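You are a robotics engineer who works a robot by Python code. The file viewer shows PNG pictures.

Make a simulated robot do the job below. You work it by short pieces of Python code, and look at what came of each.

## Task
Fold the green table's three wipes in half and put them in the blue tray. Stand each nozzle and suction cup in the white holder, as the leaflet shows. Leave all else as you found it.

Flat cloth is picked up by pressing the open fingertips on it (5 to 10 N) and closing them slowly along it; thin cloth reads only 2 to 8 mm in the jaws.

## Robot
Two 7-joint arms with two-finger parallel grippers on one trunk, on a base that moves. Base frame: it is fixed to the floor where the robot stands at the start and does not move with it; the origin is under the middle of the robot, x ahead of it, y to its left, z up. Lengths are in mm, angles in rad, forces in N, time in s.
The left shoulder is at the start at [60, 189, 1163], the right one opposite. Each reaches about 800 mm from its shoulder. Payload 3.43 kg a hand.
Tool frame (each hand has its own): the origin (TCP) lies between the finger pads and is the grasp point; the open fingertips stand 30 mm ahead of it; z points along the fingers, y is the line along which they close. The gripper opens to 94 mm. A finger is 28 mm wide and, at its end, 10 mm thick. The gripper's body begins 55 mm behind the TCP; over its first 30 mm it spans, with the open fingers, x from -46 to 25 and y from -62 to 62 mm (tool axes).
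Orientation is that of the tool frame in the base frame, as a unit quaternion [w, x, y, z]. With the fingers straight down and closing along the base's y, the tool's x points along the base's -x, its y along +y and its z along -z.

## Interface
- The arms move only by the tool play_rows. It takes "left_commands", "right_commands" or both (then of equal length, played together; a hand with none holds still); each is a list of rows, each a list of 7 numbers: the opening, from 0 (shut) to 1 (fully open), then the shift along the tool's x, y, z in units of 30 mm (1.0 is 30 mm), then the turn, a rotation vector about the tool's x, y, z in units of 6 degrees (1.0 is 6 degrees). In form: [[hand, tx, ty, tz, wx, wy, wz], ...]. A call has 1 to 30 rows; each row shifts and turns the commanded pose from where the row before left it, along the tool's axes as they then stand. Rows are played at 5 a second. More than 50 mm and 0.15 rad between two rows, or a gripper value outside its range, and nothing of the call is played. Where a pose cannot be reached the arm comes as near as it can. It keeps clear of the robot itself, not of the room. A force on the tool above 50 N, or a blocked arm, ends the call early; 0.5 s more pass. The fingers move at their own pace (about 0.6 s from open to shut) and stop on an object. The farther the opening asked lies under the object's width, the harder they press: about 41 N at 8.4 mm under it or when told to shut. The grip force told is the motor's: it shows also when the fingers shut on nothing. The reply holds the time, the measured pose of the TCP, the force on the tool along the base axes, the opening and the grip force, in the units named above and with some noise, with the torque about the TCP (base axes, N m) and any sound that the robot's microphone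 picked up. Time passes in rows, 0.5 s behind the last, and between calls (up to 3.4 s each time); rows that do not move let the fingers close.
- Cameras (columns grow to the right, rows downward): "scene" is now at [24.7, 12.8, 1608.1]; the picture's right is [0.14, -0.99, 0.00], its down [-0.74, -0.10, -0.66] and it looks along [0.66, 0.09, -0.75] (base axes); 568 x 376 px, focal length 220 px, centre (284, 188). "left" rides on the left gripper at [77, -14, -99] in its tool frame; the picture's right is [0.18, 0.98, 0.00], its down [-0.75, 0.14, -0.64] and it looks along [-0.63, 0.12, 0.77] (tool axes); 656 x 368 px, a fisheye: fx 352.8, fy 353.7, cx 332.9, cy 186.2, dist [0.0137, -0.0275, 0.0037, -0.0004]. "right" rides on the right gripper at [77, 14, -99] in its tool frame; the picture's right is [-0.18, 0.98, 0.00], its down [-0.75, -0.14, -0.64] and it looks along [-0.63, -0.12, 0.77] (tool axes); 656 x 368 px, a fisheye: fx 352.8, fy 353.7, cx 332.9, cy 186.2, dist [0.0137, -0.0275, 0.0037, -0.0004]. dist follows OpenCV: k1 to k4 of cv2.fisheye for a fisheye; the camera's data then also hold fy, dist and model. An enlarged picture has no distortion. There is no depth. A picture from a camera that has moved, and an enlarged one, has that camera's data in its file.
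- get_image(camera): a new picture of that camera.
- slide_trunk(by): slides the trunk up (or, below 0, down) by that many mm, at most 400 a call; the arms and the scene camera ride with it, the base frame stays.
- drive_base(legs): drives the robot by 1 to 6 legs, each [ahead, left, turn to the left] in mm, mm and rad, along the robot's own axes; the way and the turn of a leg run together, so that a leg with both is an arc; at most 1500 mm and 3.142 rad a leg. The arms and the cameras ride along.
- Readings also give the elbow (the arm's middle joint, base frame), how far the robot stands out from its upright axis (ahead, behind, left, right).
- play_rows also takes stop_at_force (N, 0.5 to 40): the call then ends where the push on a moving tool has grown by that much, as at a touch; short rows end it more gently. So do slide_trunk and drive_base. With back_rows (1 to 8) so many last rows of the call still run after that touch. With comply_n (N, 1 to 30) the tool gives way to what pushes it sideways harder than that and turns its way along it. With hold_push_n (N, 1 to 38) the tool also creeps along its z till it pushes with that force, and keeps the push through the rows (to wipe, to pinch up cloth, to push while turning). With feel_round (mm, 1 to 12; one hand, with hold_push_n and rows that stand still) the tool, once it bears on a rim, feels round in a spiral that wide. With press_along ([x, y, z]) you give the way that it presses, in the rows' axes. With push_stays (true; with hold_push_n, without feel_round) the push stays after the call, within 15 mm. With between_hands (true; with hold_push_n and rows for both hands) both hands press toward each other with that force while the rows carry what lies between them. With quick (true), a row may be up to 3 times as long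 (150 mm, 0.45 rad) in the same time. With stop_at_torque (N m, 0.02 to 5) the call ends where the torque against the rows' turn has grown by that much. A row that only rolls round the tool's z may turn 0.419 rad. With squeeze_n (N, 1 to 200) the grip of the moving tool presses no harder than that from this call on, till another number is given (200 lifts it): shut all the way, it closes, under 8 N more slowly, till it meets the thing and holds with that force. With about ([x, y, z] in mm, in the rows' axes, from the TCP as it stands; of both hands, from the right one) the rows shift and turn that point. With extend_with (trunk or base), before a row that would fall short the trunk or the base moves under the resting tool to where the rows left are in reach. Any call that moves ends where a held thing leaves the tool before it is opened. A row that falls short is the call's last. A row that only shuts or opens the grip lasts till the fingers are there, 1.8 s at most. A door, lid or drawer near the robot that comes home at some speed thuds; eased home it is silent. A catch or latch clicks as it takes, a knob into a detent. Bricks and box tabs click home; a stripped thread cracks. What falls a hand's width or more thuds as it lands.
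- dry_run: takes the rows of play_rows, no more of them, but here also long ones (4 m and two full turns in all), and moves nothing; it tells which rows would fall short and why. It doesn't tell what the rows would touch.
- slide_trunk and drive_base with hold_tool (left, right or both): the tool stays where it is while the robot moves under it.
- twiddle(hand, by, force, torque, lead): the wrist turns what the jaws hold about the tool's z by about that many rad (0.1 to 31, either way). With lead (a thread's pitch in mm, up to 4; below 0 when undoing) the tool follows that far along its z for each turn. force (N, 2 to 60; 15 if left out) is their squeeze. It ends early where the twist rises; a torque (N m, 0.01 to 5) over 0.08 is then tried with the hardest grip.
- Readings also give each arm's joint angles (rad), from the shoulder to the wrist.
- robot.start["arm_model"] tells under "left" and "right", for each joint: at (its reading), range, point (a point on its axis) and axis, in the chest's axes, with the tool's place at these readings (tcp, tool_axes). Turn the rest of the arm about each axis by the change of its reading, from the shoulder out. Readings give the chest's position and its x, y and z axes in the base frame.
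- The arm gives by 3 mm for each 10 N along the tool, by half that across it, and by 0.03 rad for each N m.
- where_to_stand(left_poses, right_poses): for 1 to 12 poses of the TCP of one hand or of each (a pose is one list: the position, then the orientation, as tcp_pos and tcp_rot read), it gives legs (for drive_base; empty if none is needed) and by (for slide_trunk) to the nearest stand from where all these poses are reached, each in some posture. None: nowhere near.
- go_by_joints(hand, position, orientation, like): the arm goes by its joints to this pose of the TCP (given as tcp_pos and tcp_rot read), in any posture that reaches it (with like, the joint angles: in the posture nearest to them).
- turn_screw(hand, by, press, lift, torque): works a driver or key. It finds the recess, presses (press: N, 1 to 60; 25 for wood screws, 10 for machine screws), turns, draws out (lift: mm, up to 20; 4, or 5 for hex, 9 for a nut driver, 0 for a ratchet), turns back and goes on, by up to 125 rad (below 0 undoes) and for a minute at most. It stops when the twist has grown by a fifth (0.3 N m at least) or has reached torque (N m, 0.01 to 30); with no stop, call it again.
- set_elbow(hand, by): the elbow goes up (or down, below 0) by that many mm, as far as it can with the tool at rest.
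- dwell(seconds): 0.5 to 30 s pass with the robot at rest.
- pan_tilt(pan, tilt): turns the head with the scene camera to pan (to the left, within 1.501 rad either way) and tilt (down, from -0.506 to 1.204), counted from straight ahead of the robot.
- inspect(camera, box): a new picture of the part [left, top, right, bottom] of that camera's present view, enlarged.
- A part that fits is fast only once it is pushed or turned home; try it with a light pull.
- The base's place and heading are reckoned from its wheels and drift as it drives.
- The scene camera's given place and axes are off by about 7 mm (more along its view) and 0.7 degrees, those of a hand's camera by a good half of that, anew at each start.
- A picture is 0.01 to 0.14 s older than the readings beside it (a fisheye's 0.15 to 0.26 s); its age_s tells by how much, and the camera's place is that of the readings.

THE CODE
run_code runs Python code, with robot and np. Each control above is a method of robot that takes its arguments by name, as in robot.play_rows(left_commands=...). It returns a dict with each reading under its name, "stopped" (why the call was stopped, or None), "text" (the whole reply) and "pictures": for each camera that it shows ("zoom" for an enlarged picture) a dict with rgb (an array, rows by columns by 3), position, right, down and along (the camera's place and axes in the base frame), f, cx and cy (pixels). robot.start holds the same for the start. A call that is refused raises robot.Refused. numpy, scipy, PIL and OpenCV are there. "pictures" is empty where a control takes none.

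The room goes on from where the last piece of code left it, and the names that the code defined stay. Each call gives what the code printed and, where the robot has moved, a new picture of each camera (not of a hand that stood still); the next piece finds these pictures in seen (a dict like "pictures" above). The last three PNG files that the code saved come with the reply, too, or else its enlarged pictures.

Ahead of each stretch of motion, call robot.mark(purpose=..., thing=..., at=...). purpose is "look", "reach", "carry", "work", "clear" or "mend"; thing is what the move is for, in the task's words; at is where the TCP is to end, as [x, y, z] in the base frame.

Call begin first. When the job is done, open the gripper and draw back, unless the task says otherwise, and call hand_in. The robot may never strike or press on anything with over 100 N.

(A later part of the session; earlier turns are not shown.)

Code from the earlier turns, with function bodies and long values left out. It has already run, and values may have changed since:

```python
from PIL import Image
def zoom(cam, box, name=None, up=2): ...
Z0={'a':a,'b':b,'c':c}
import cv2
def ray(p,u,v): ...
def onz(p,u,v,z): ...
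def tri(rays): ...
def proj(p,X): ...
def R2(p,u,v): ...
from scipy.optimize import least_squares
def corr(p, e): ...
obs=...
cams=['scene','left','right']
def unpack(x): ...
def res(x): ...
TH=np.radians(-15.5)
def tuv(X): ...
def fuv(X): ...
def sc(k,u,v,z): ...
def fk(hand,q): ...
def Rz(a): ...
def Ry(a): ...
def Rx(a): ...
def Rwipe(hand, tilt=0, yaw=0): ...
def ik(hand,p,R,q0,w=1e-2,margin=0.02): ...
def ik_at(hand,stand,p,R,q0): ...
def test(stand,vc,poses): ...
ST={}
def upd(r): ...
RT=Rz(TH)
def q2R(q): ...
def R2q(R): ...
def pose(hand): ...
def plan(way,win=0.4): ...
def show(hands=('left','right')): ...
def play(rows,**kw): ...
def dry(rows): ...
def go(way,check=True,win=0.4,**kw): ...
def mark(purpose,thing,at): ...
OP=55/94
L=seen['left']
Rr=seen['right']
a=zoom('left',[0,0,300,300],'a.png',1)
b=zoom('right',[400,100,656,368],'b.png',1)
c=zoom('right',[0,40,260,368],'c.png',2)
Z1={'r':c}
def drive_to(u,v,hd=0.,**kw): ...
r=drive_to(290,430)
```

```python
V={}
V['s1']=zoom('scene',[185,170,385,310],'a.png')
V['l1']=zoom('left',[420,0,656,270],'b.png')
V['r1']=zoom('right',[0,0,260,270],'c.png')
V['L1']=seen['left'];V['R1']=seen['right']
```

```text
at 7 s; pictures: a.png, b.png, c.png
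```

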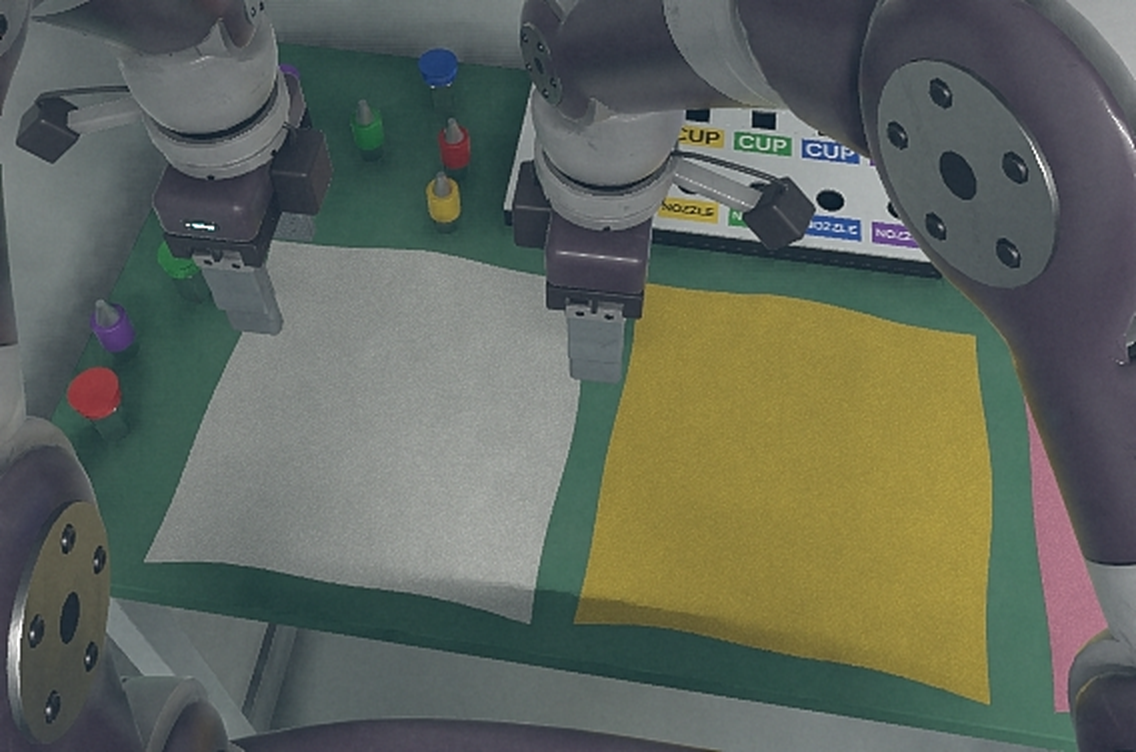

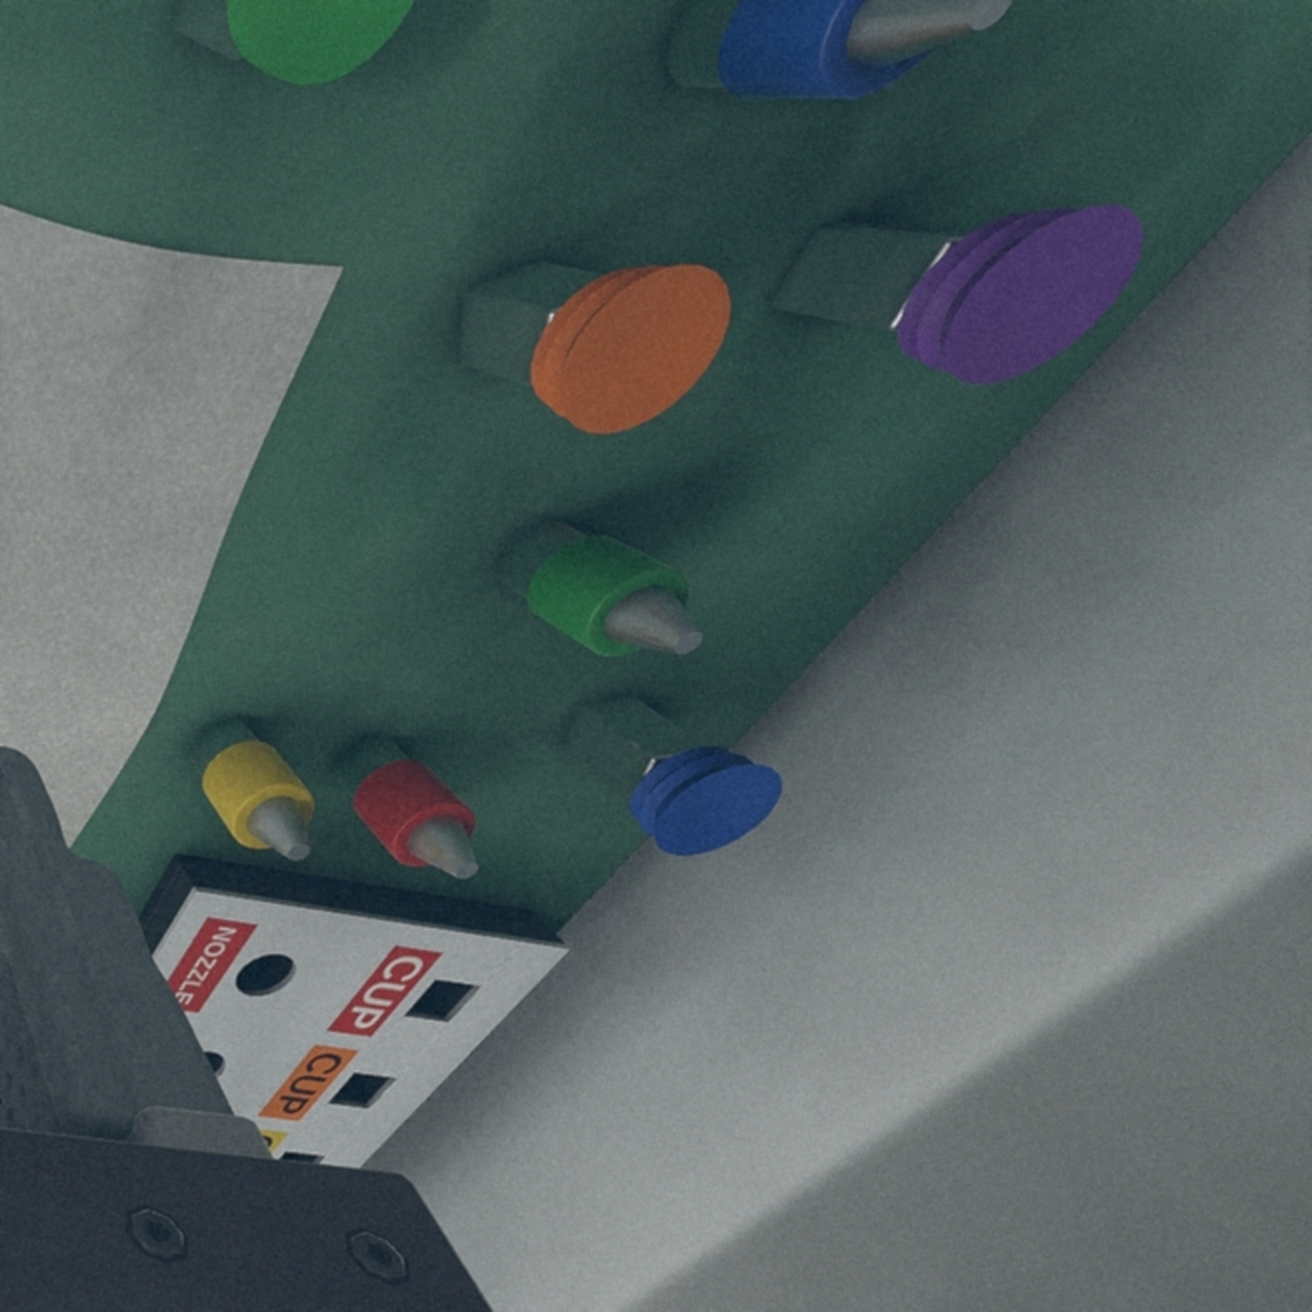

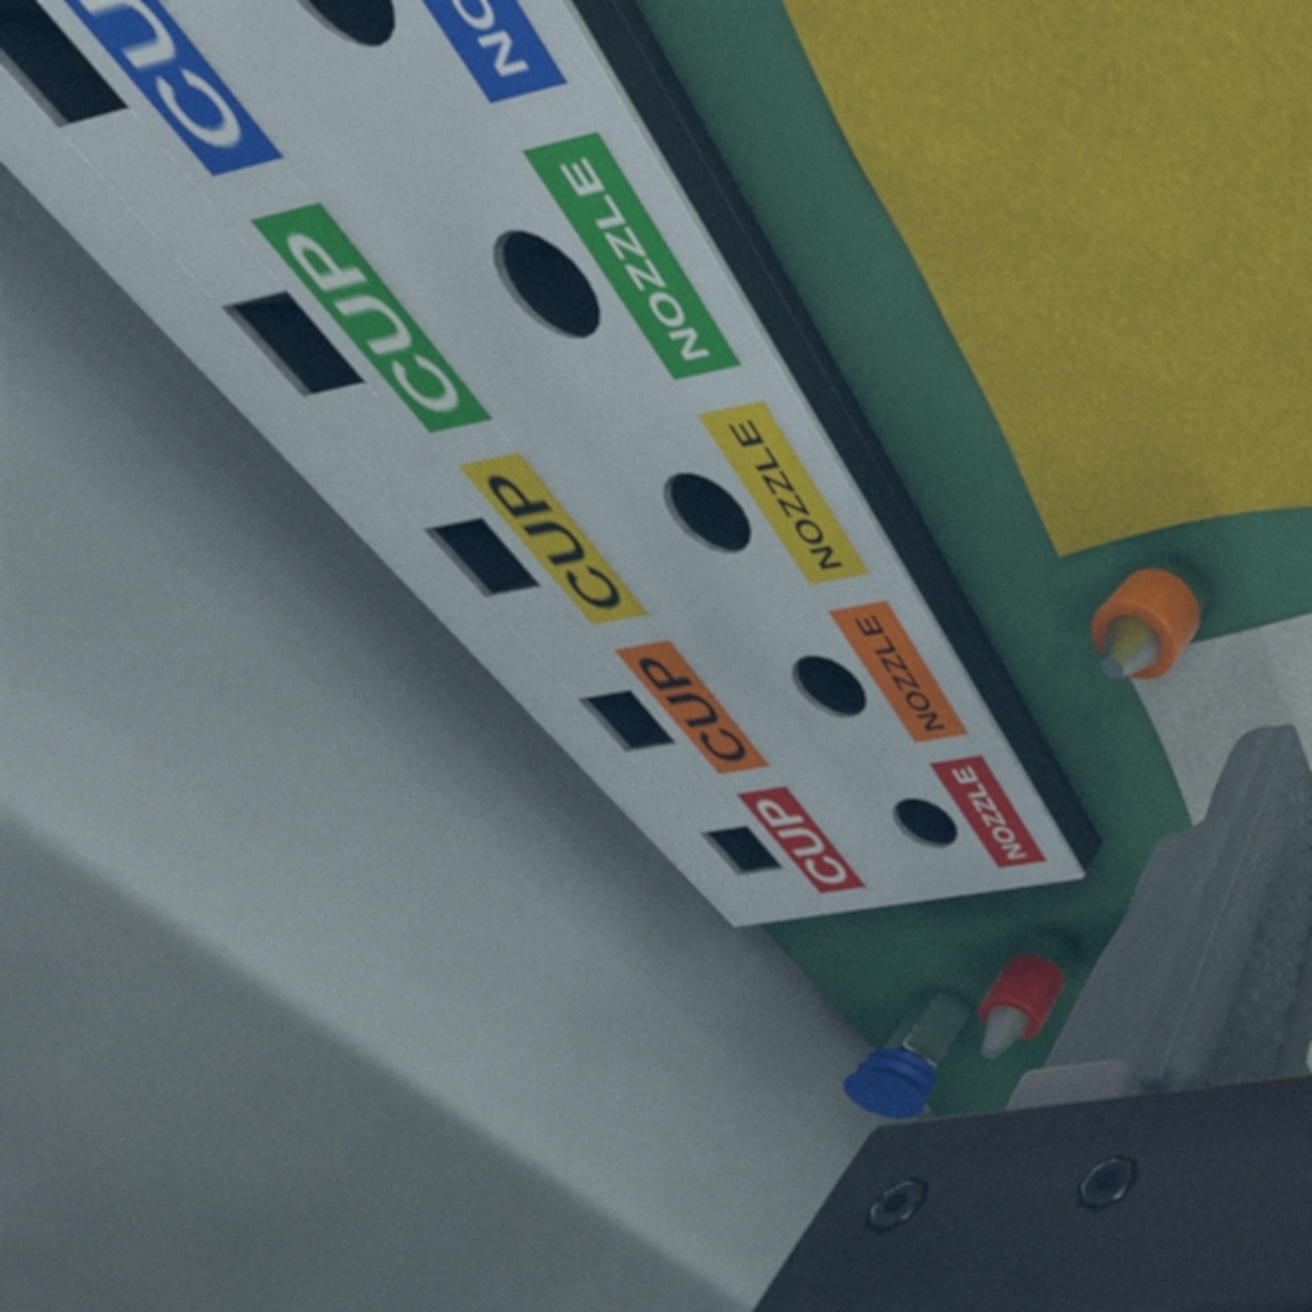

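```python
V['l2']=zoom('left',[150,40,330,240],'a.png')
V['r2']=zoom('right',[380,0,540,140],'b.png')
```

```text
at 7 s; pictures: a.png, b.png
```

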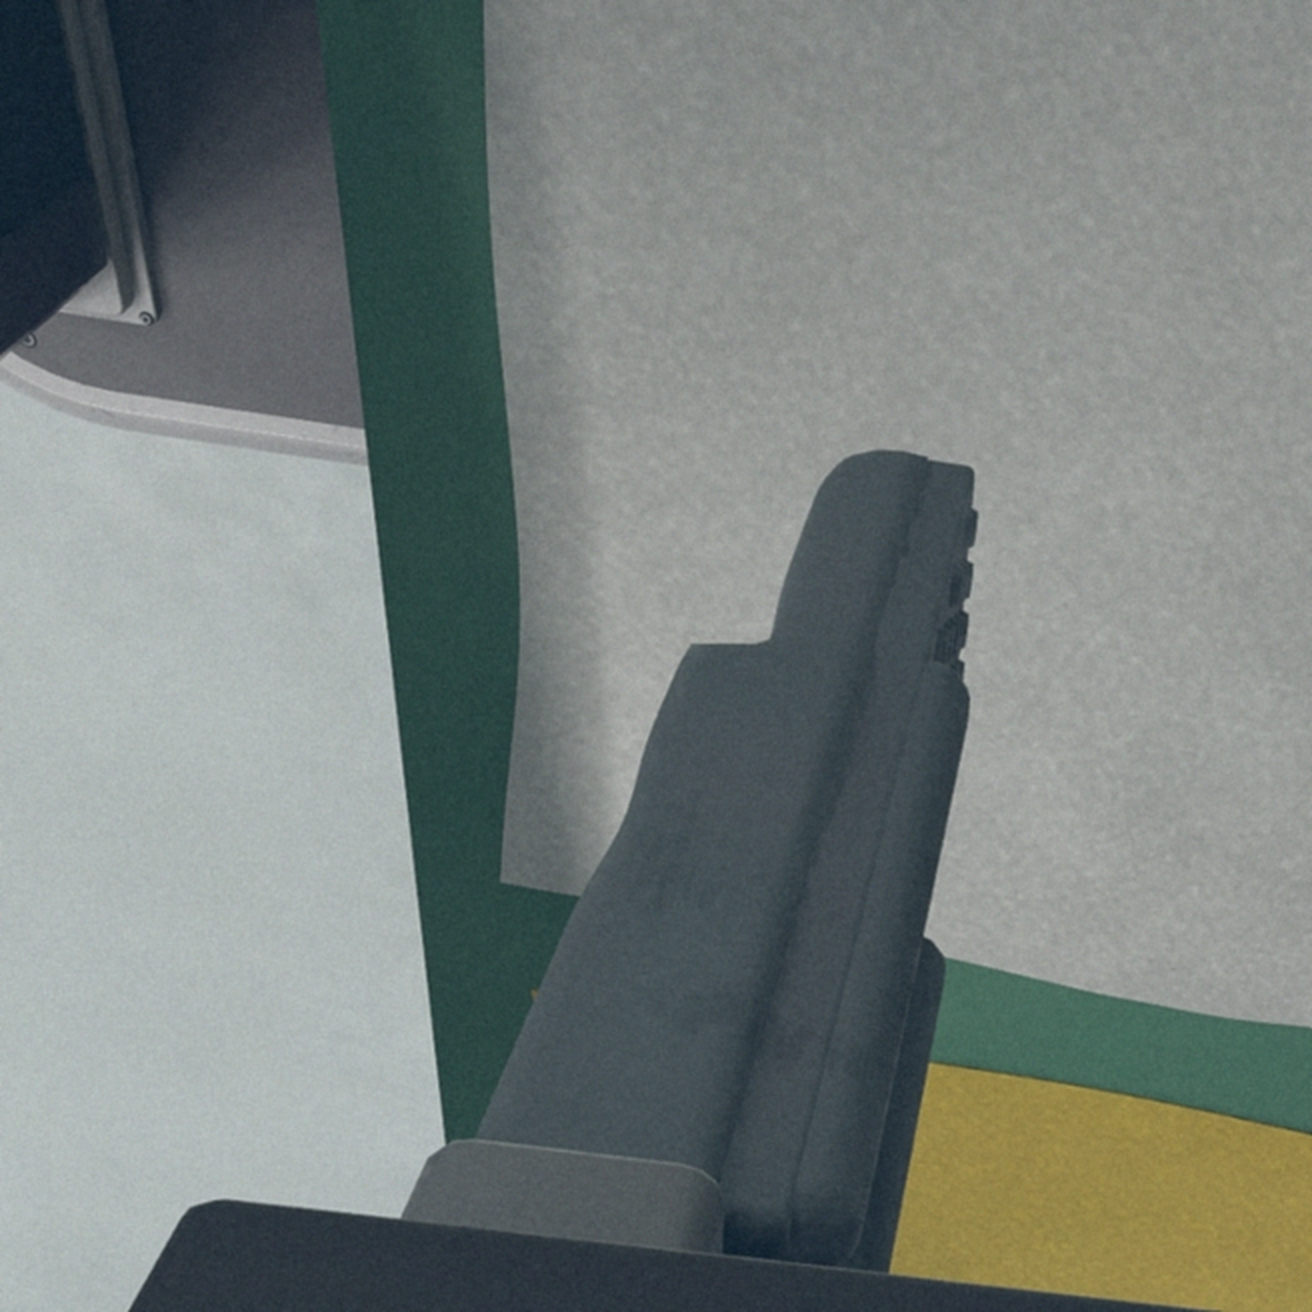

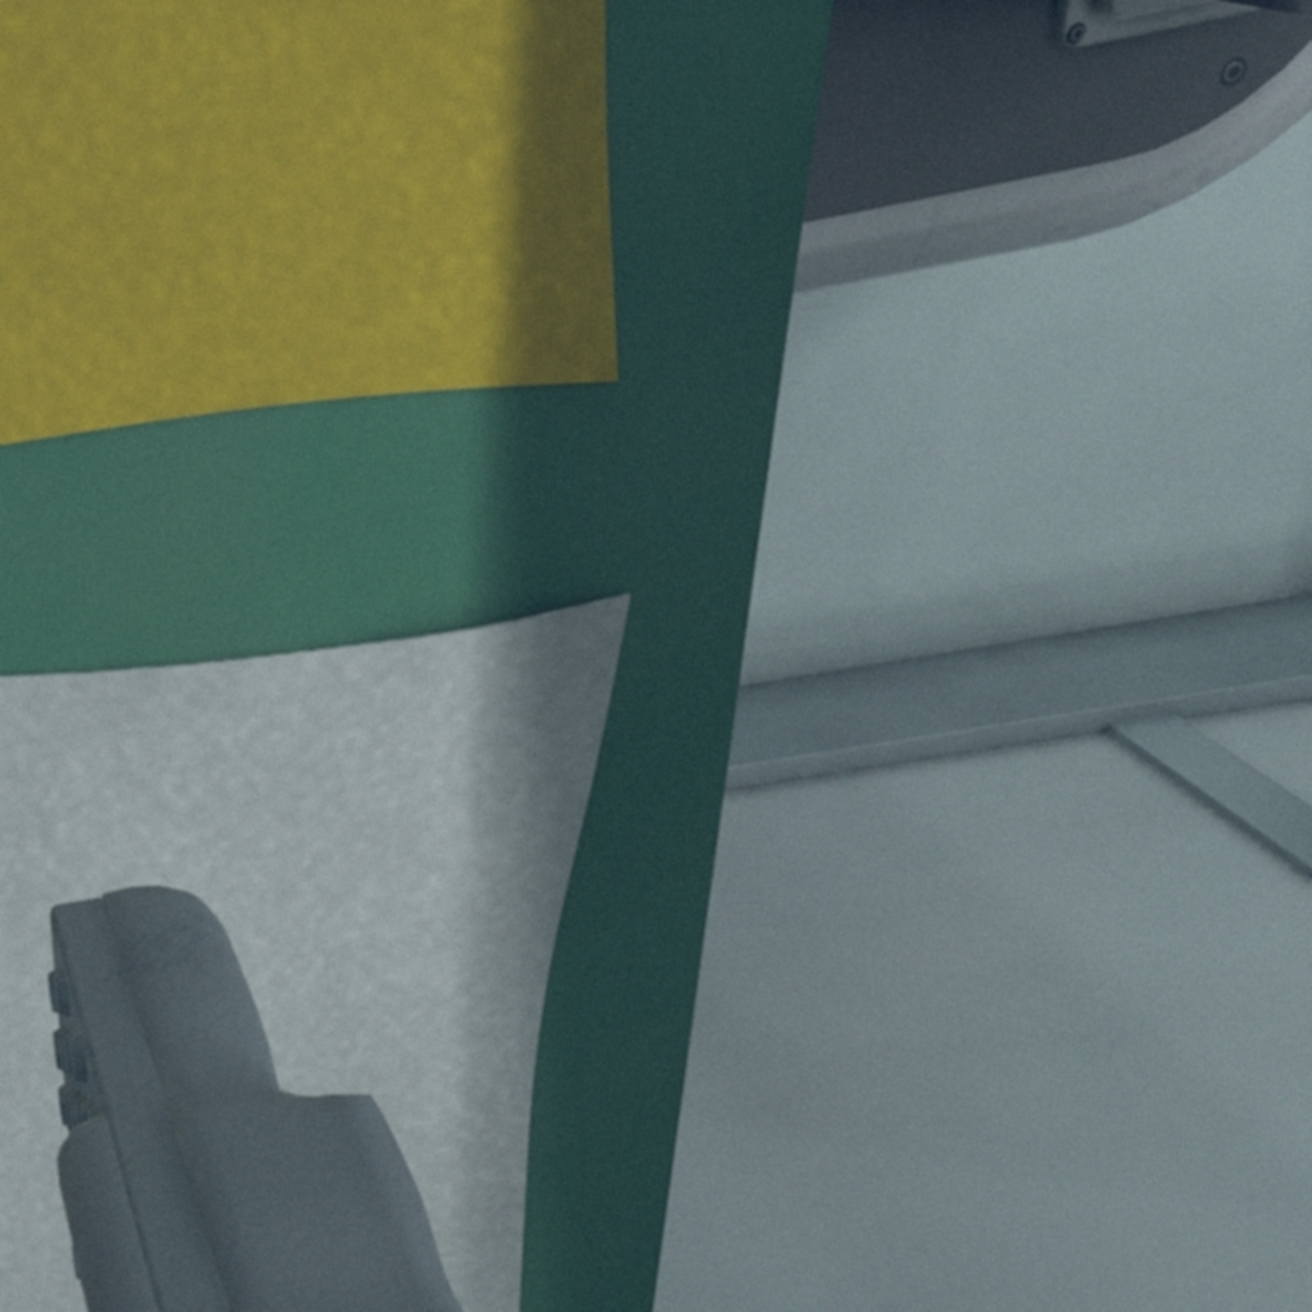

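```python
VIEW={}  # key: (pic, cam, stand, shot)
for k in ('a','b','c','d','e'): VIEW[k]=(Z0[k],'scene',0,'s0')
for k in ('f','zl'): VIEW[k]=(Z0[k],'left',0,'l0')
for k in ('zr','zr2'): VIEW[k]=(Z0[k],'right',0,'r0')
VIEW['r0b']=(Z1['r'],'right',0,'r0b')
VIEW['s1']=(V['s1'],'scene',1,'s1')
for k in ('l1','l2'): VIEW[k]=(V[k],'left',1,'l1')
for k in ('r1','r2'): VIEW[k]=(V[k],'right',1,'r1')
OBS={n:(t,list(o)) for n,(t,o) in obs.items()}
def add(n,t,*o):
    if n not in OBS: OBS[n]=(t,[])
    OBS[n][1].extend(o)
add('pinkNL','T',('r0b',929,281),('s1',1056,712))
add('pinkFL','T',('r0b',163,217),('zl',625,795))
add('yelFR','T',('r0b',238,285),('s1',976,336))
add('yelNR','T',('r0b',963,376),('s1',990,704))
add('yelFL','T',('r0b',594,723),('b',311,462),('r1',1060,556))
add('yelNL','T',('s1',575,624),('r2',618,381),('l2',531,989))
add('whNR','T',('s1',531,623),('r2',630,593),('l2',500,883))
add('whNL','T',('s1',144,562))
add('whFL','T',('l1',343,267))
add('holNL','H',('b',137,316),('l1',195,888),('r1',1084,877),('r0b',603,860))
add('holFL','H',('b',291,142),('l1',570,948),('r1',735,927),('r0b',337,847))
add('holNR','H',('b',830,515),('r0b',85,352))
add('holFR','H',('b',941,313))
add('hn0','H',('b',246,275),('l1',266,974),('r1',926,822),('r0b',489,826))
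add('hn1','H',('b',350,304),('r1',829,685),('r0b',424,771))
add('hn2','H',('b',457,334),('r1',707,512),('r0b',350,706))
add('hn3','H',('b',566,365),('r1',547,284),('r0b',261,629))
add('hn4','H',('b',678,397),('r0b',156,538),('s1',829,200))
add('hn5','H',('b',793,429))
add('hc0','H',('b',322,189),('l1',441,1001),('r1',741,850),('r0b',353,819))
add('hc1','H',('b',422,216),('l1',360,1090),('r1',626,719),('r0b',278,762))
add('hc2','H',('b',526,244),('r1',481,555),('r0b',189,696))
add('hc3','H',('b',632,272),('r1',293,342),('r0b',84,618))
add('hc4','H',('b',741,302));add('hc5','H',('b',853,332))
add('ny','N',('l1',297,852),('r0b',604,955),('s1',441,175))
add('ng','N',('l1',689,642),('r0b',569,1003),('s1',363,102))
add('nr','N',('a',922,219),('l1',467,871),('r1',990,1054),('r0b',514,955),('s1',452,121))
add('no','N',('a',1067,443),('r1',1114,669),('r0b',587,842))
add('nb','N',('l1',992,10));add('np','N',('s1',100,303))
add('co','C',('l1',647,348));add('cp','C',('l1',1043,293))
add('cb','C',('a',949,147),('l1',719,809),('r1',884,1097),('s1',438,61))
add('cr','C',('a',238,448),('s1',94,391));add('cy','C',('a',139,520))
def BA(OBS,cur,H0={'T':845,'H':865,'N':906,'C':896},fixH={},verbose=True,sshot=(1.5,0.003),extra=None):
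    names=list(OBS);used={k for n in names for k,_,_ in OBS[n][1]}
    shots=sorted({VIEW[k][3] for k in used});stands=sorted({VIEW[k][2] for k in used}-{cur})
    Hn=list(H0);sg={'scene':[4,4,7,.009,.009,.009,.005],'left':[2.5,2.5,3.5,.006,.006,.006,.005],'right':[2.5,2.5,3.5,.006,.006,.006,.005]}
    i1=21;i2=i1+6*len(shots);i3=i2+3*len(stands);i4=i3+len(Hn)
    def view(x,k):
        p,c,st,sh=VIEW[k];e=x[7*cams.index(c):][:7]*sg[c]
        s=x[i1+6*shots.index(sh):][:6]*np.repeat(sshot,3) if sh in shots else np.zeros(6)
        q=corr(p,e[:6]+s);q['f']=p['f']*(1+e[6])
        if 'fy' in q: q['fy']=p['fy']*(1+e[6])
        M=RT.T;t=np.zeros(3)
        if st!=cur:
            d=x[i2+3*stands.index(st):][:3]*[10,10,.015];c0=np.array([700,400,0.])
            M=Rz(d[2])@RT.T;t=c0-Rz(d[2])@c0+[d[0],d[1],0]
        q['position']=M@q['position']+t
        for a_ in ('right','down','along'): q[a_]=M@q[a_]
        return q
    def pts(x):
        H=dict(zip(Hn,x[i3:i4]));H['F']=0.
        return H,{n:np.array([x[i4+2*i],x[i4+2*i+1],H[OBS[n][0]]]) for i,n in enumerate(names)}
    def res(x):
        H,P=pts(x);vs={k:view(x,k) for k in used};r=list(x[:i3])
        for h in fixH: r.append((H[h]-fixH[h])/1.0)
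        for n in names:
            for k,u,v in OBS[n][1]: r+=list((proj(vs[k],P[n])-[u/2-.25,v/2-.25])/(3 if OBS[n][0]=='F' else 1.2 if OBS[n][0]=='T' else .8))
        if extra: r+=list(extra(P,H))
        return np.array(r)
    x=np.zeros(i4+2*len(names));x[i3:i4]=[H0[h] for h in Hn]
    for i,n in enumerate(names):
        k,u,v=OBS[n][1][-1];x[i4+2*i:i4+2*i+2]=onz(view(x,k),u/2,v/2,H0.get(OBS[n][0],0))[:2]
    s=least_squares(res,x,loss='soft_l1',f_scale=2.);H,P=pts(s.x)
    if verbose:
        print('cam',s.x[:21].reshape(3,7).round(1));print('shots',dict(zip(shots,s.x[i1:i2].reshape(-1,6).round(1).tolist())));print('stands',(s.x[i2:i3].reshape(-1,3)*[10,10,15]).round(1),'H',{k:round(float(v),1) for k,v in H.items()})
        r=res(s.x)[i3+len(fixH):];j=0
        for n in names:
            m=len(OBS[n][1]);print(n,P[n].round(1),np.hypot(r[j:j+2*m:2],r[j+1:j+2*m:2]).round(1));j+=2*m
    return P,H,(lambda k:view(s.x,k)),s.x
P1,H1,vw,xs=BA(OBS,1)
```

```text
cam [[-0.7  0.5 -0.8  0.7 -0.6  0.  -1.9]
 [-1.  -0.1 -1.6 -0.3 -0.5  1.3 -0.7]
 [ 0.7 -0.3  0.7 -0.2  0.1 -0.9 -0.4]]
shots {'l0': [-0.4, 0.2, -0.7, -0.1, -0.9, -0.3], 'l1': [-0.1, -0.3, 0.1, 0.0, 0.6, 0.9], 'r0': [0.6, 0.6, -0.1, -0.7, -2.5, -1.6], 'r0b': [-0.2, -0.1, 0.0, -0.4, 0.8, 0.7], 'r1': [0.1, -0.8, 0.4, 1.1, 1.0, 0.2], 's0': [-0.1, 0.5, -0.1, 0.1, -0.2, -0.1], 's1': [-0.1, -0.3, -0.1, 0.1, -0.0, 0.1]}
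stands [[ 7.6  2.  -5.4]] H {'T': 859.1, 'H': 881.3, 'N': 921.2, 'C': 911.3, 'F': 0.0}
pinkNL [529.4 193.3 859.1] [1.5 0.6 0.4 0.9 0.4]
yelNR [528.5 231.8 859.1] [0.1 0.3 0.2 0. ]
yelNL [541.6 480.6 859.1] [0.3 0.5 0.2 0.6 0.2 0.1]
whNR [537.9 506.5 859.1] [0.2 0.4 0.8 0.3 0.2 0.5]
whFL [793.8 748.9 859.1] [0.1 0.2 0. ]
pinkNR [531.5 -37.9 859.1] [ 1.2 12.3]
whNL [542.5 756.4 859.1] [0.6 3.5 0.2]
yelFR [779.2 215.6 859.1] [0.6 0.6 0.3 0.5]
ny [826.8 616.7 921.2] [0.5 0.4 0.6 1.7 0.3]
ng [890.2 692.6 921.2] [0.9 1.7 0.7 1.3 0.3]
nb [852.7 803.2 921.2] [1.  0.7 0.7]
np [687.1 826.4 921.2] [0.6 0.7 0.3]
cg [742.4 792.2 911.3] [0.5 0.6]
co [840.3 747.2 911.3] [1.1 1.  0.7]
cp [915.4 770.  911.3] [1.4 0.7 1.1]
legNL [558.9 836.    0. ] [0.2 0.4]
legNR [548.  -70.3   0. ] [0.4 0.9]
legFL [959.3 824.1   0. ] [0.2 0.3]
pinkFL [783.8 191.6 859.1] [0.5 0.6]
yelFL [793.5 464.7 859.1] [0.7 0.6 0.1]
holNL [831.7 572.  881.3] [2.1 1.  0.3 1. ]
holFL [982.5 569.3 881.3] [1.2 0.2 1.2 1.7]
holNR [822.4 235.  881.3] [2.2 1.5]
holFR [975.3 233.6 881.3] [0.]
hn0 [877.  538.4 881.3] [0.3 0.2 0.8 0.7]
hn1 [876.2 484.1 881.3] [0.7 0.6 1. ]
hn2 [875.3 430.1 881.3] [0.5 0.2 0.5]
hn3 [874.4 376.2 881.3] [0.8 0.3 1. ]
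hn4 [873.1 322.1 881.3] [0.8 0.7 0.7]
hn5 [871.5 268.5 881.3] [0.]
hc0 [951.8 536.6 881.3] [0.5 0.2 0.4 1. ]
hc1 [950.6 482.5 881.3] [0.5 0.5 0.8 0.7]
hc2 [949.8 428.4 881.3] [0.2 0.4 0.4]
hc3 [949.  374.6 881.3] [0.1 0.  0.1]
hc4 [947.4 320.3 881.3] [0.]
hc5 [946.4 266.1 881.3] [0.]
nr [880.2 619.1 921.2] [0.3 1.2 1.1 0.7 0.1]
no [760.6 481.5 921.2] [0.4 0.1 0.5]
cb [950.3 645.9 911.3] [0.  0.3 0.7 0.6]
cr [629.8 810.3 911.3] [1.2 1.4]
cy [577.  818.  911.3] [0.]
at 7 s; pictures: none, as the robot has not moved
```

```python
OBS['pinkNR']=('T',[('c',664,646)])
P1,H1,vw,xs=BA(OBS,1,verbose=False);print(H1,P1['pinkNR'],xs[:21].reshape(3,7).round(1))
def projv(p,X):
    X=X-p['position'];c=np.stack([X@p['right'],X@p['down'],X@p['along']],-1)
    if p.get('model')=='fisheye':
        r=np.hypot(c[...,0],c[...,1])+1e-9;th=np.arctan2(r,c[...,2]);k=p['dist']
        td=th*(1+k[0]*th**2+k[1]*th**4+k[2]*th**6+k[3]*th**8)
        return np.stack([p['cx']+p['f']*td*c[...,0]/r,p['cy']+p['fy']*td*c[...,1]/r],-1)
    return np.stack([p['cx']+p['f']*c[...,0]/c[...,2],p['cy']+p['f']*c[...,1]/c[...,2]],-1)
def ortho(q,z,u0,u1,v0,v1,s=2.,grid=50,name=None):
    U,Vv=np.meshgrid(u1-np.arange(int((u1-u0)*s))/s,v1-np.arange(int((v1-v0)*s))/s,indexing='ij')
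    uv=projv(q,np.stack([U,Vv,np.full_like(U,z)],-1)).astype(np.float32)
    im=cv2.remap(q['rgb'].astype(np.uint8),uv[...,0],uv[...,1],cv2.INTER_CUBIC)
    if grid:
        ov=im.copy()
        for u in np.arange(np.ceil(u0/grid)*grid,u1,grid):
            y=int(round((u1-u)*s));cv2.line(ov,(0,y),(im.shape[1],y),(255,255,255),1);cv2.putText(im,str(int(u)),(2,y-2),0,.4,(255,255,0),1);cv2.putText(ov,str(int(u)),(2,y-2),0,.4,(255,255,0),1)
        for v in np.arange(np.ceil(v0/grid)*grid,v1,grid):
            x=int(round((v1-v)*s));cv2.line(ov,(x,0),(x,im.shape[0]),(255,255,255),1);cv2.putText(im,str(int(v)),(x+2,12),0,.4,(255,255,0),1);cv2.putText(ov,str(int(v)),(x+2,12),0,.4,(255,255,0),1)
        im=cv2.addWeighted(im,.7,ov,.3,0)
    if name: Image.fromarray(im).save(name)
    return im
ortho(vw('d'),H1['T'],500,1020,150,900,1.6,name='a.png');
ortho(vw('s1'),H1['T'],500,1020,150,900,1.6,name='b.png');
q=vw('s1')
print([onz(vw('a'),u/2,v/2,H1['T']) for u,v in [(680,98),(400,342),(190,522)]])
for z in (1200,1215,1230): print([onz(vw('d'),u/2,v/2,z) for u,v in [(981,127),(886,232),(386,131)]])
V['s1b']=zoom('scene',[175,110,385,200],'c.png');VIEW['s1b']=(V['s1b'],'scene',1,'s1')
```

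```text
{'T': np.float64(860.2769140978603), 'H': np.float64(882.1081538884245), 'N': np.float64(922.0659705380422), 'C': np.float64(912.2035030776998), 'F': 0.0} [528.75 -53.72 860.28] [[-0.7  0.7 -0.9  0.7 -0.7  0.1 -1.7]
 [-1.1 -0.1 -1.8 -0.3 -0.5  1.3 -0.5]
 [ 1.2 -0.3  0.8 -0.3  0.  -0.8  0.2]]
[array([1003.06,  846.6 ,  860.28]), array([769.65, 851.11, 860.28]), array([625.43, 855.29, 860.28])]
[array([1068.75,  332.91, 1200.  ]), array([ 834.6 ,  336.73, 1200.  ]), array([ 844.36,  848.16, 1200.  ])]
[array([1030.43,  321.71, 1215.  ]), array([ 804.81,  325.39, 1215.  ]), array([ 814.22,  818.17, 1215.  ])]
[array([ 992.1 ,  310.51, 1230.  ]), array([ 775.03,  314.06, 1230.  ]), array([ 784.08,  788.17, 1230.  ])]
at 7 s; pictures: a.png, b.png, c.png
```

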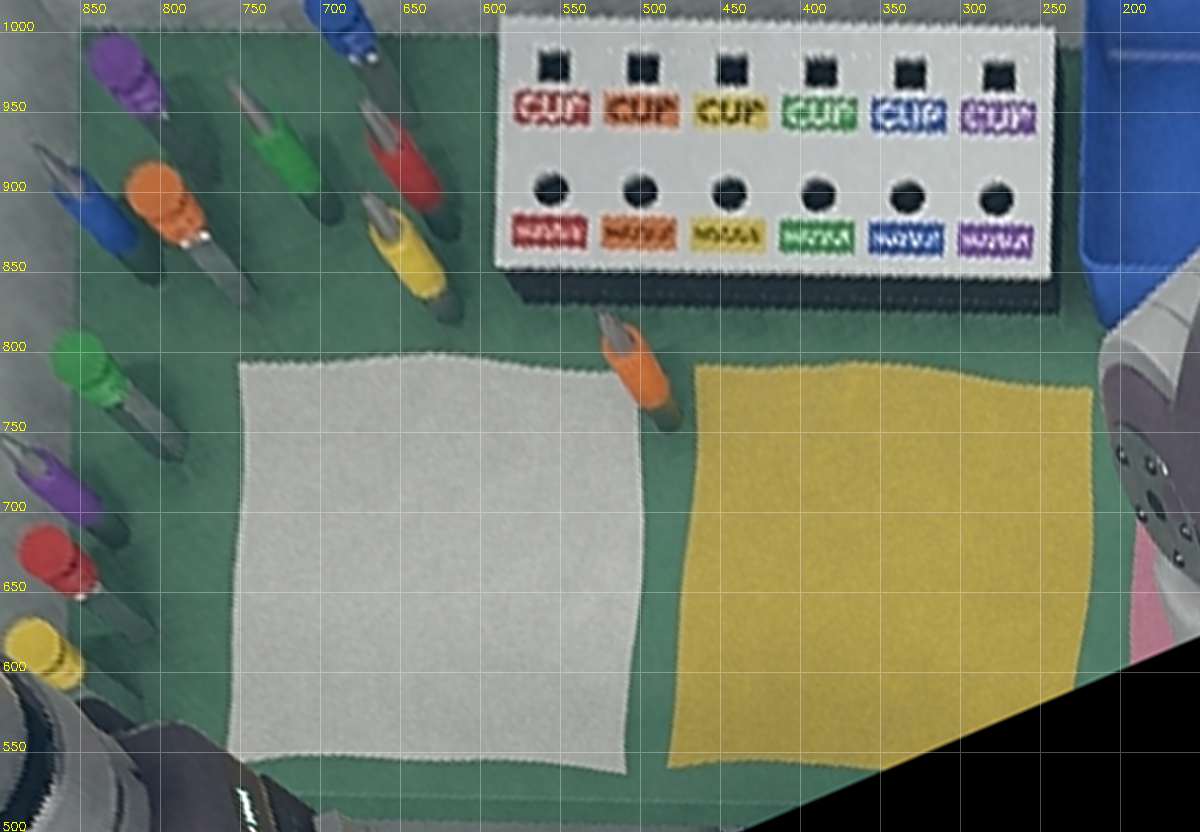

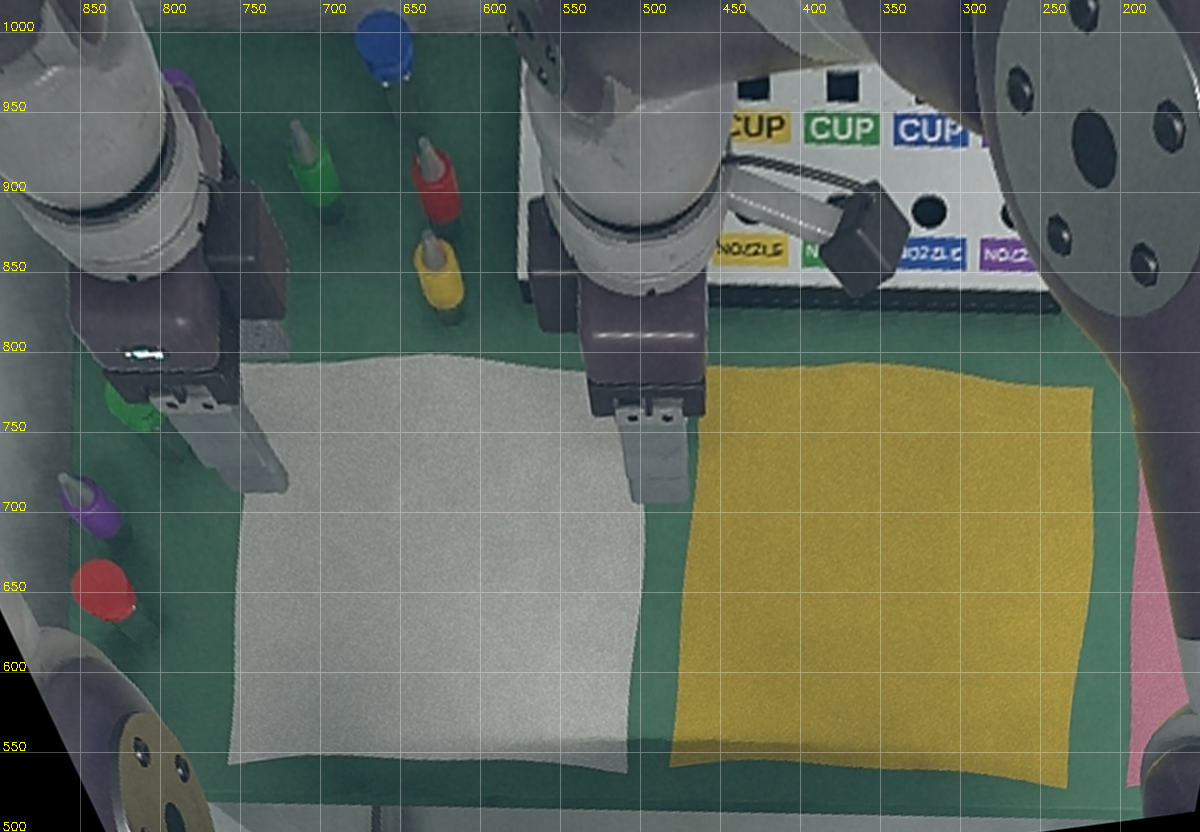

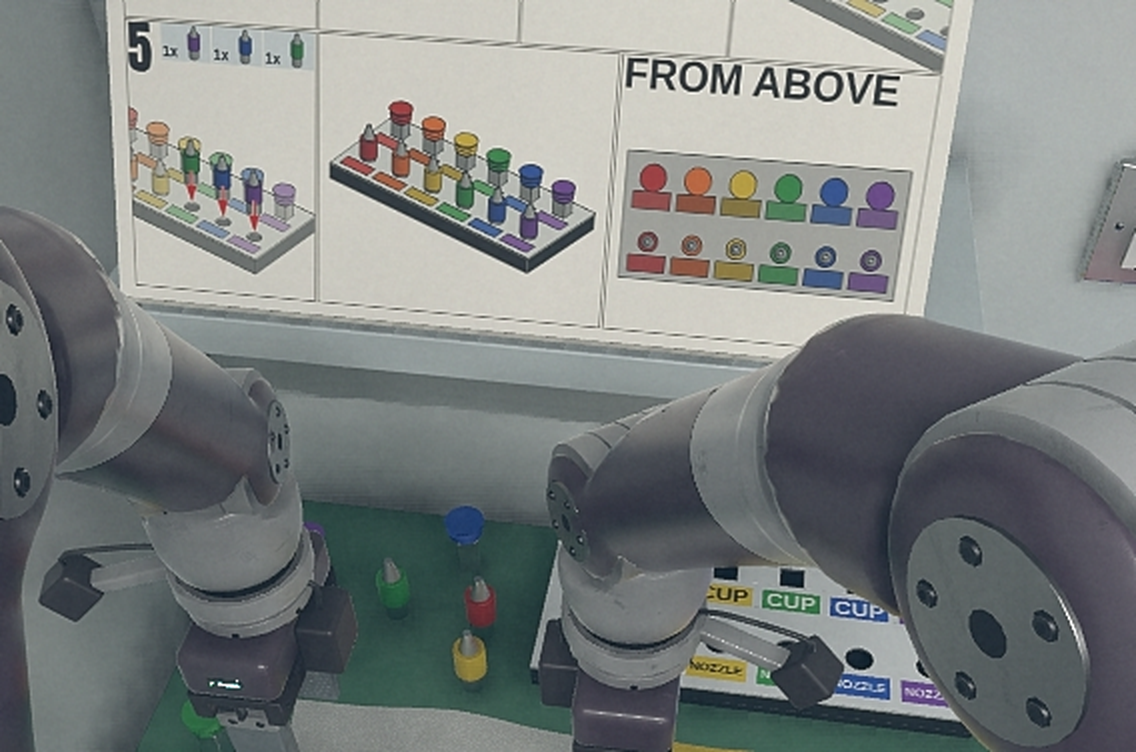

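```python
def still(g,n): return [[float(g),0,0,0,0,0,0]]*n
yaw=-0.025
gl=np.array([670,726.]);gr=np.array([664.5,523.])
RL,RR_=Rwipe('left',0,yaw),Rwipe('right',0,yaw)
mark('reach','white wipe',[*gl,890])
r=go({'left':[([*gl,960],RL,OP,150),([*gl,900],RL,OP,90)],'right':[([*gr,960],RR_,OP,150),([*gr,900],RR_,OP,90)]})
show()
r=play({'left':still(OP,6),'right':still(OP,6)},hold_push_n=7)
show()
```

```text
left joints allow a turn about the tool's z of: [1.047, -4.887] | right joints allow a turn about the tool's z of: [3.84, -2.094]
left uvz [669.8 725.6 900.2] z-axis [-0.002, -0.003, -1.0] F [0.5 0.5 0.3] w 55.0 gf 0.1 elbow [ 566.  693. 1357.] q [ 0.31  0.53  0.47  1.86  0.    0.28 -1.9 ]
right uvz [663.7 521.8 900.2] z-axis [0.001, 0.002, -1.0] F [ 0.4  0.  -0.2] w 55.0 gf 0.0 elbow [ 538.  415. 1325.] q [-0.71  0.7   0.4   1.53  0.    0.51 -0.84]
base uv [283.9 437.9] hd -0.009 chest z 1163.1 out [440.0, 260.0, 400.0, 280.0] t 9.9
left joints allow a turn about the tool's z of: [1.047, -4.887] | right joints allow a turn about the tool's z of: [3.84, -2.094]
left uvz [669.4 725.  890.1] z-axis [-0.001, -0.002, -1.0] F [-0.3  1.3  7. ] w 55.0 gf 0.1 elbow [ 570.  694. 1349.] q [ 0.31  0.56  0.48  1.84  0.    0.26 -1.9 ]
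right uvz [664.1 522.2 894.8] z-axis [0.004, 0.002, -1.0] F [-0.5 -1.   7.8] w 55.0 gf 0.1 elbow [ 540.  417. 1321.] q [-0.71  0.72  0.4   1.52  0.    0.5  -0.84]
base uv [283.9 437.9] hd -0.009 chest z 1163.2 out [440.0, 260.0, 400.0, 280.0] t 11.4
at 11 s; pictures: scene, right, left
```

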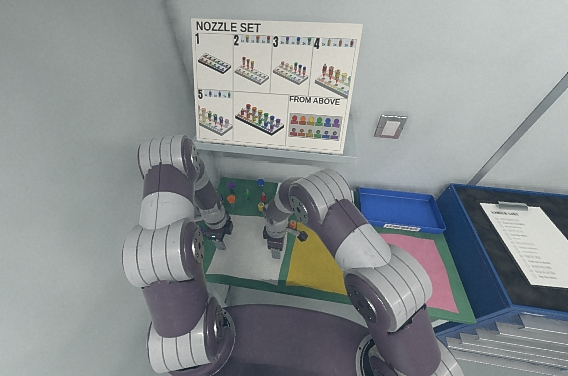

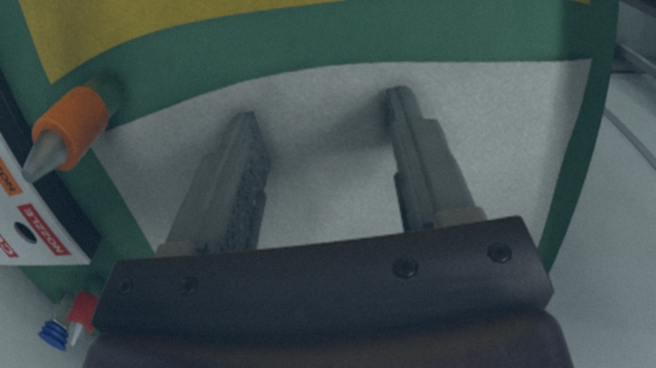

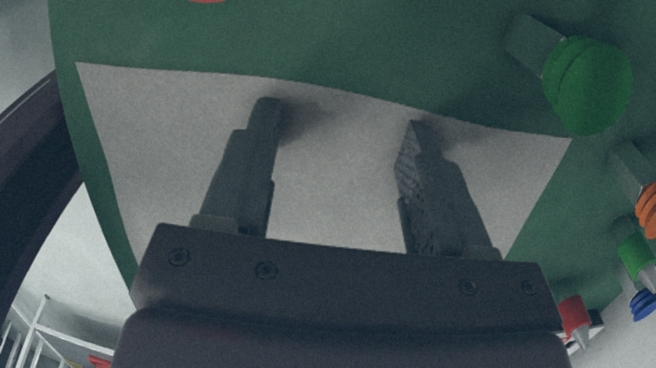

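```python
def tcam(p,cam=None):
    "picture -> corrected camera in table axes (mount errors from the last adjustment)"
    sg={'scene':[4,4,7,.009,.009,.009,.005],'left':[2.5,2.5,3.5,.006,.006,.006,.005],'right':[2.5,2.5,3.5,.006,.006,.006,.005]}
    e=xs[7*cams.index(cam):][:7]*sg[cam];q=corr(p,e[:6]);q['f']=p['f']*(1+e[6])
    if 'fy' in q:q['fy']=p['fy']*(1+e[6])
    for a_ in ('position','right','down','along'): q[a_]=RT.T@q[a_]
    return q
ql=tcam(seen['left'],'left');qr=tcam(seen['right'],'right')
print('left corners',onz(ql,76,62,860),onz(ql,571,138,860),'tips',onz(ql,280,98,860),onz(ql,411,120,860))
print('right corners',onz(qr,592,59,864),onz(qr,92,143,864),'tips',onz(qr,250,111,864),onz(qr,389,88,864))
V['L2']=seen['left'];V['R2']=seen['right']
V['s2']=zoom('scene',[340,175,480,325],'a.png');VIEW['s2']=(V['s2'],'scene',1,'s2')
V['l3']=zoom('left',[480,0,656,176],'b.png');VIEW['l3']=(V['l3'],'left',1,'l3')
V['r3']=zoom('right',[0,50,150,200],'c.png');VIEW['r3']=(V['r3'],'right',1,'r3')
```

```text
left corners [539.83 751.28 860.  ] [788.53 745.53 860.  ] tips [640.83 738.9  860.  ] [698.49 737.1  860.  ]
right corners [539.67 504.11 864.  ] [780.95 501.   864.  ] tips [692.28 506.69 864.  ] [634.94 508.17 864.  ]
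at 11 s; pictures: a.png, b.png, c.png
```

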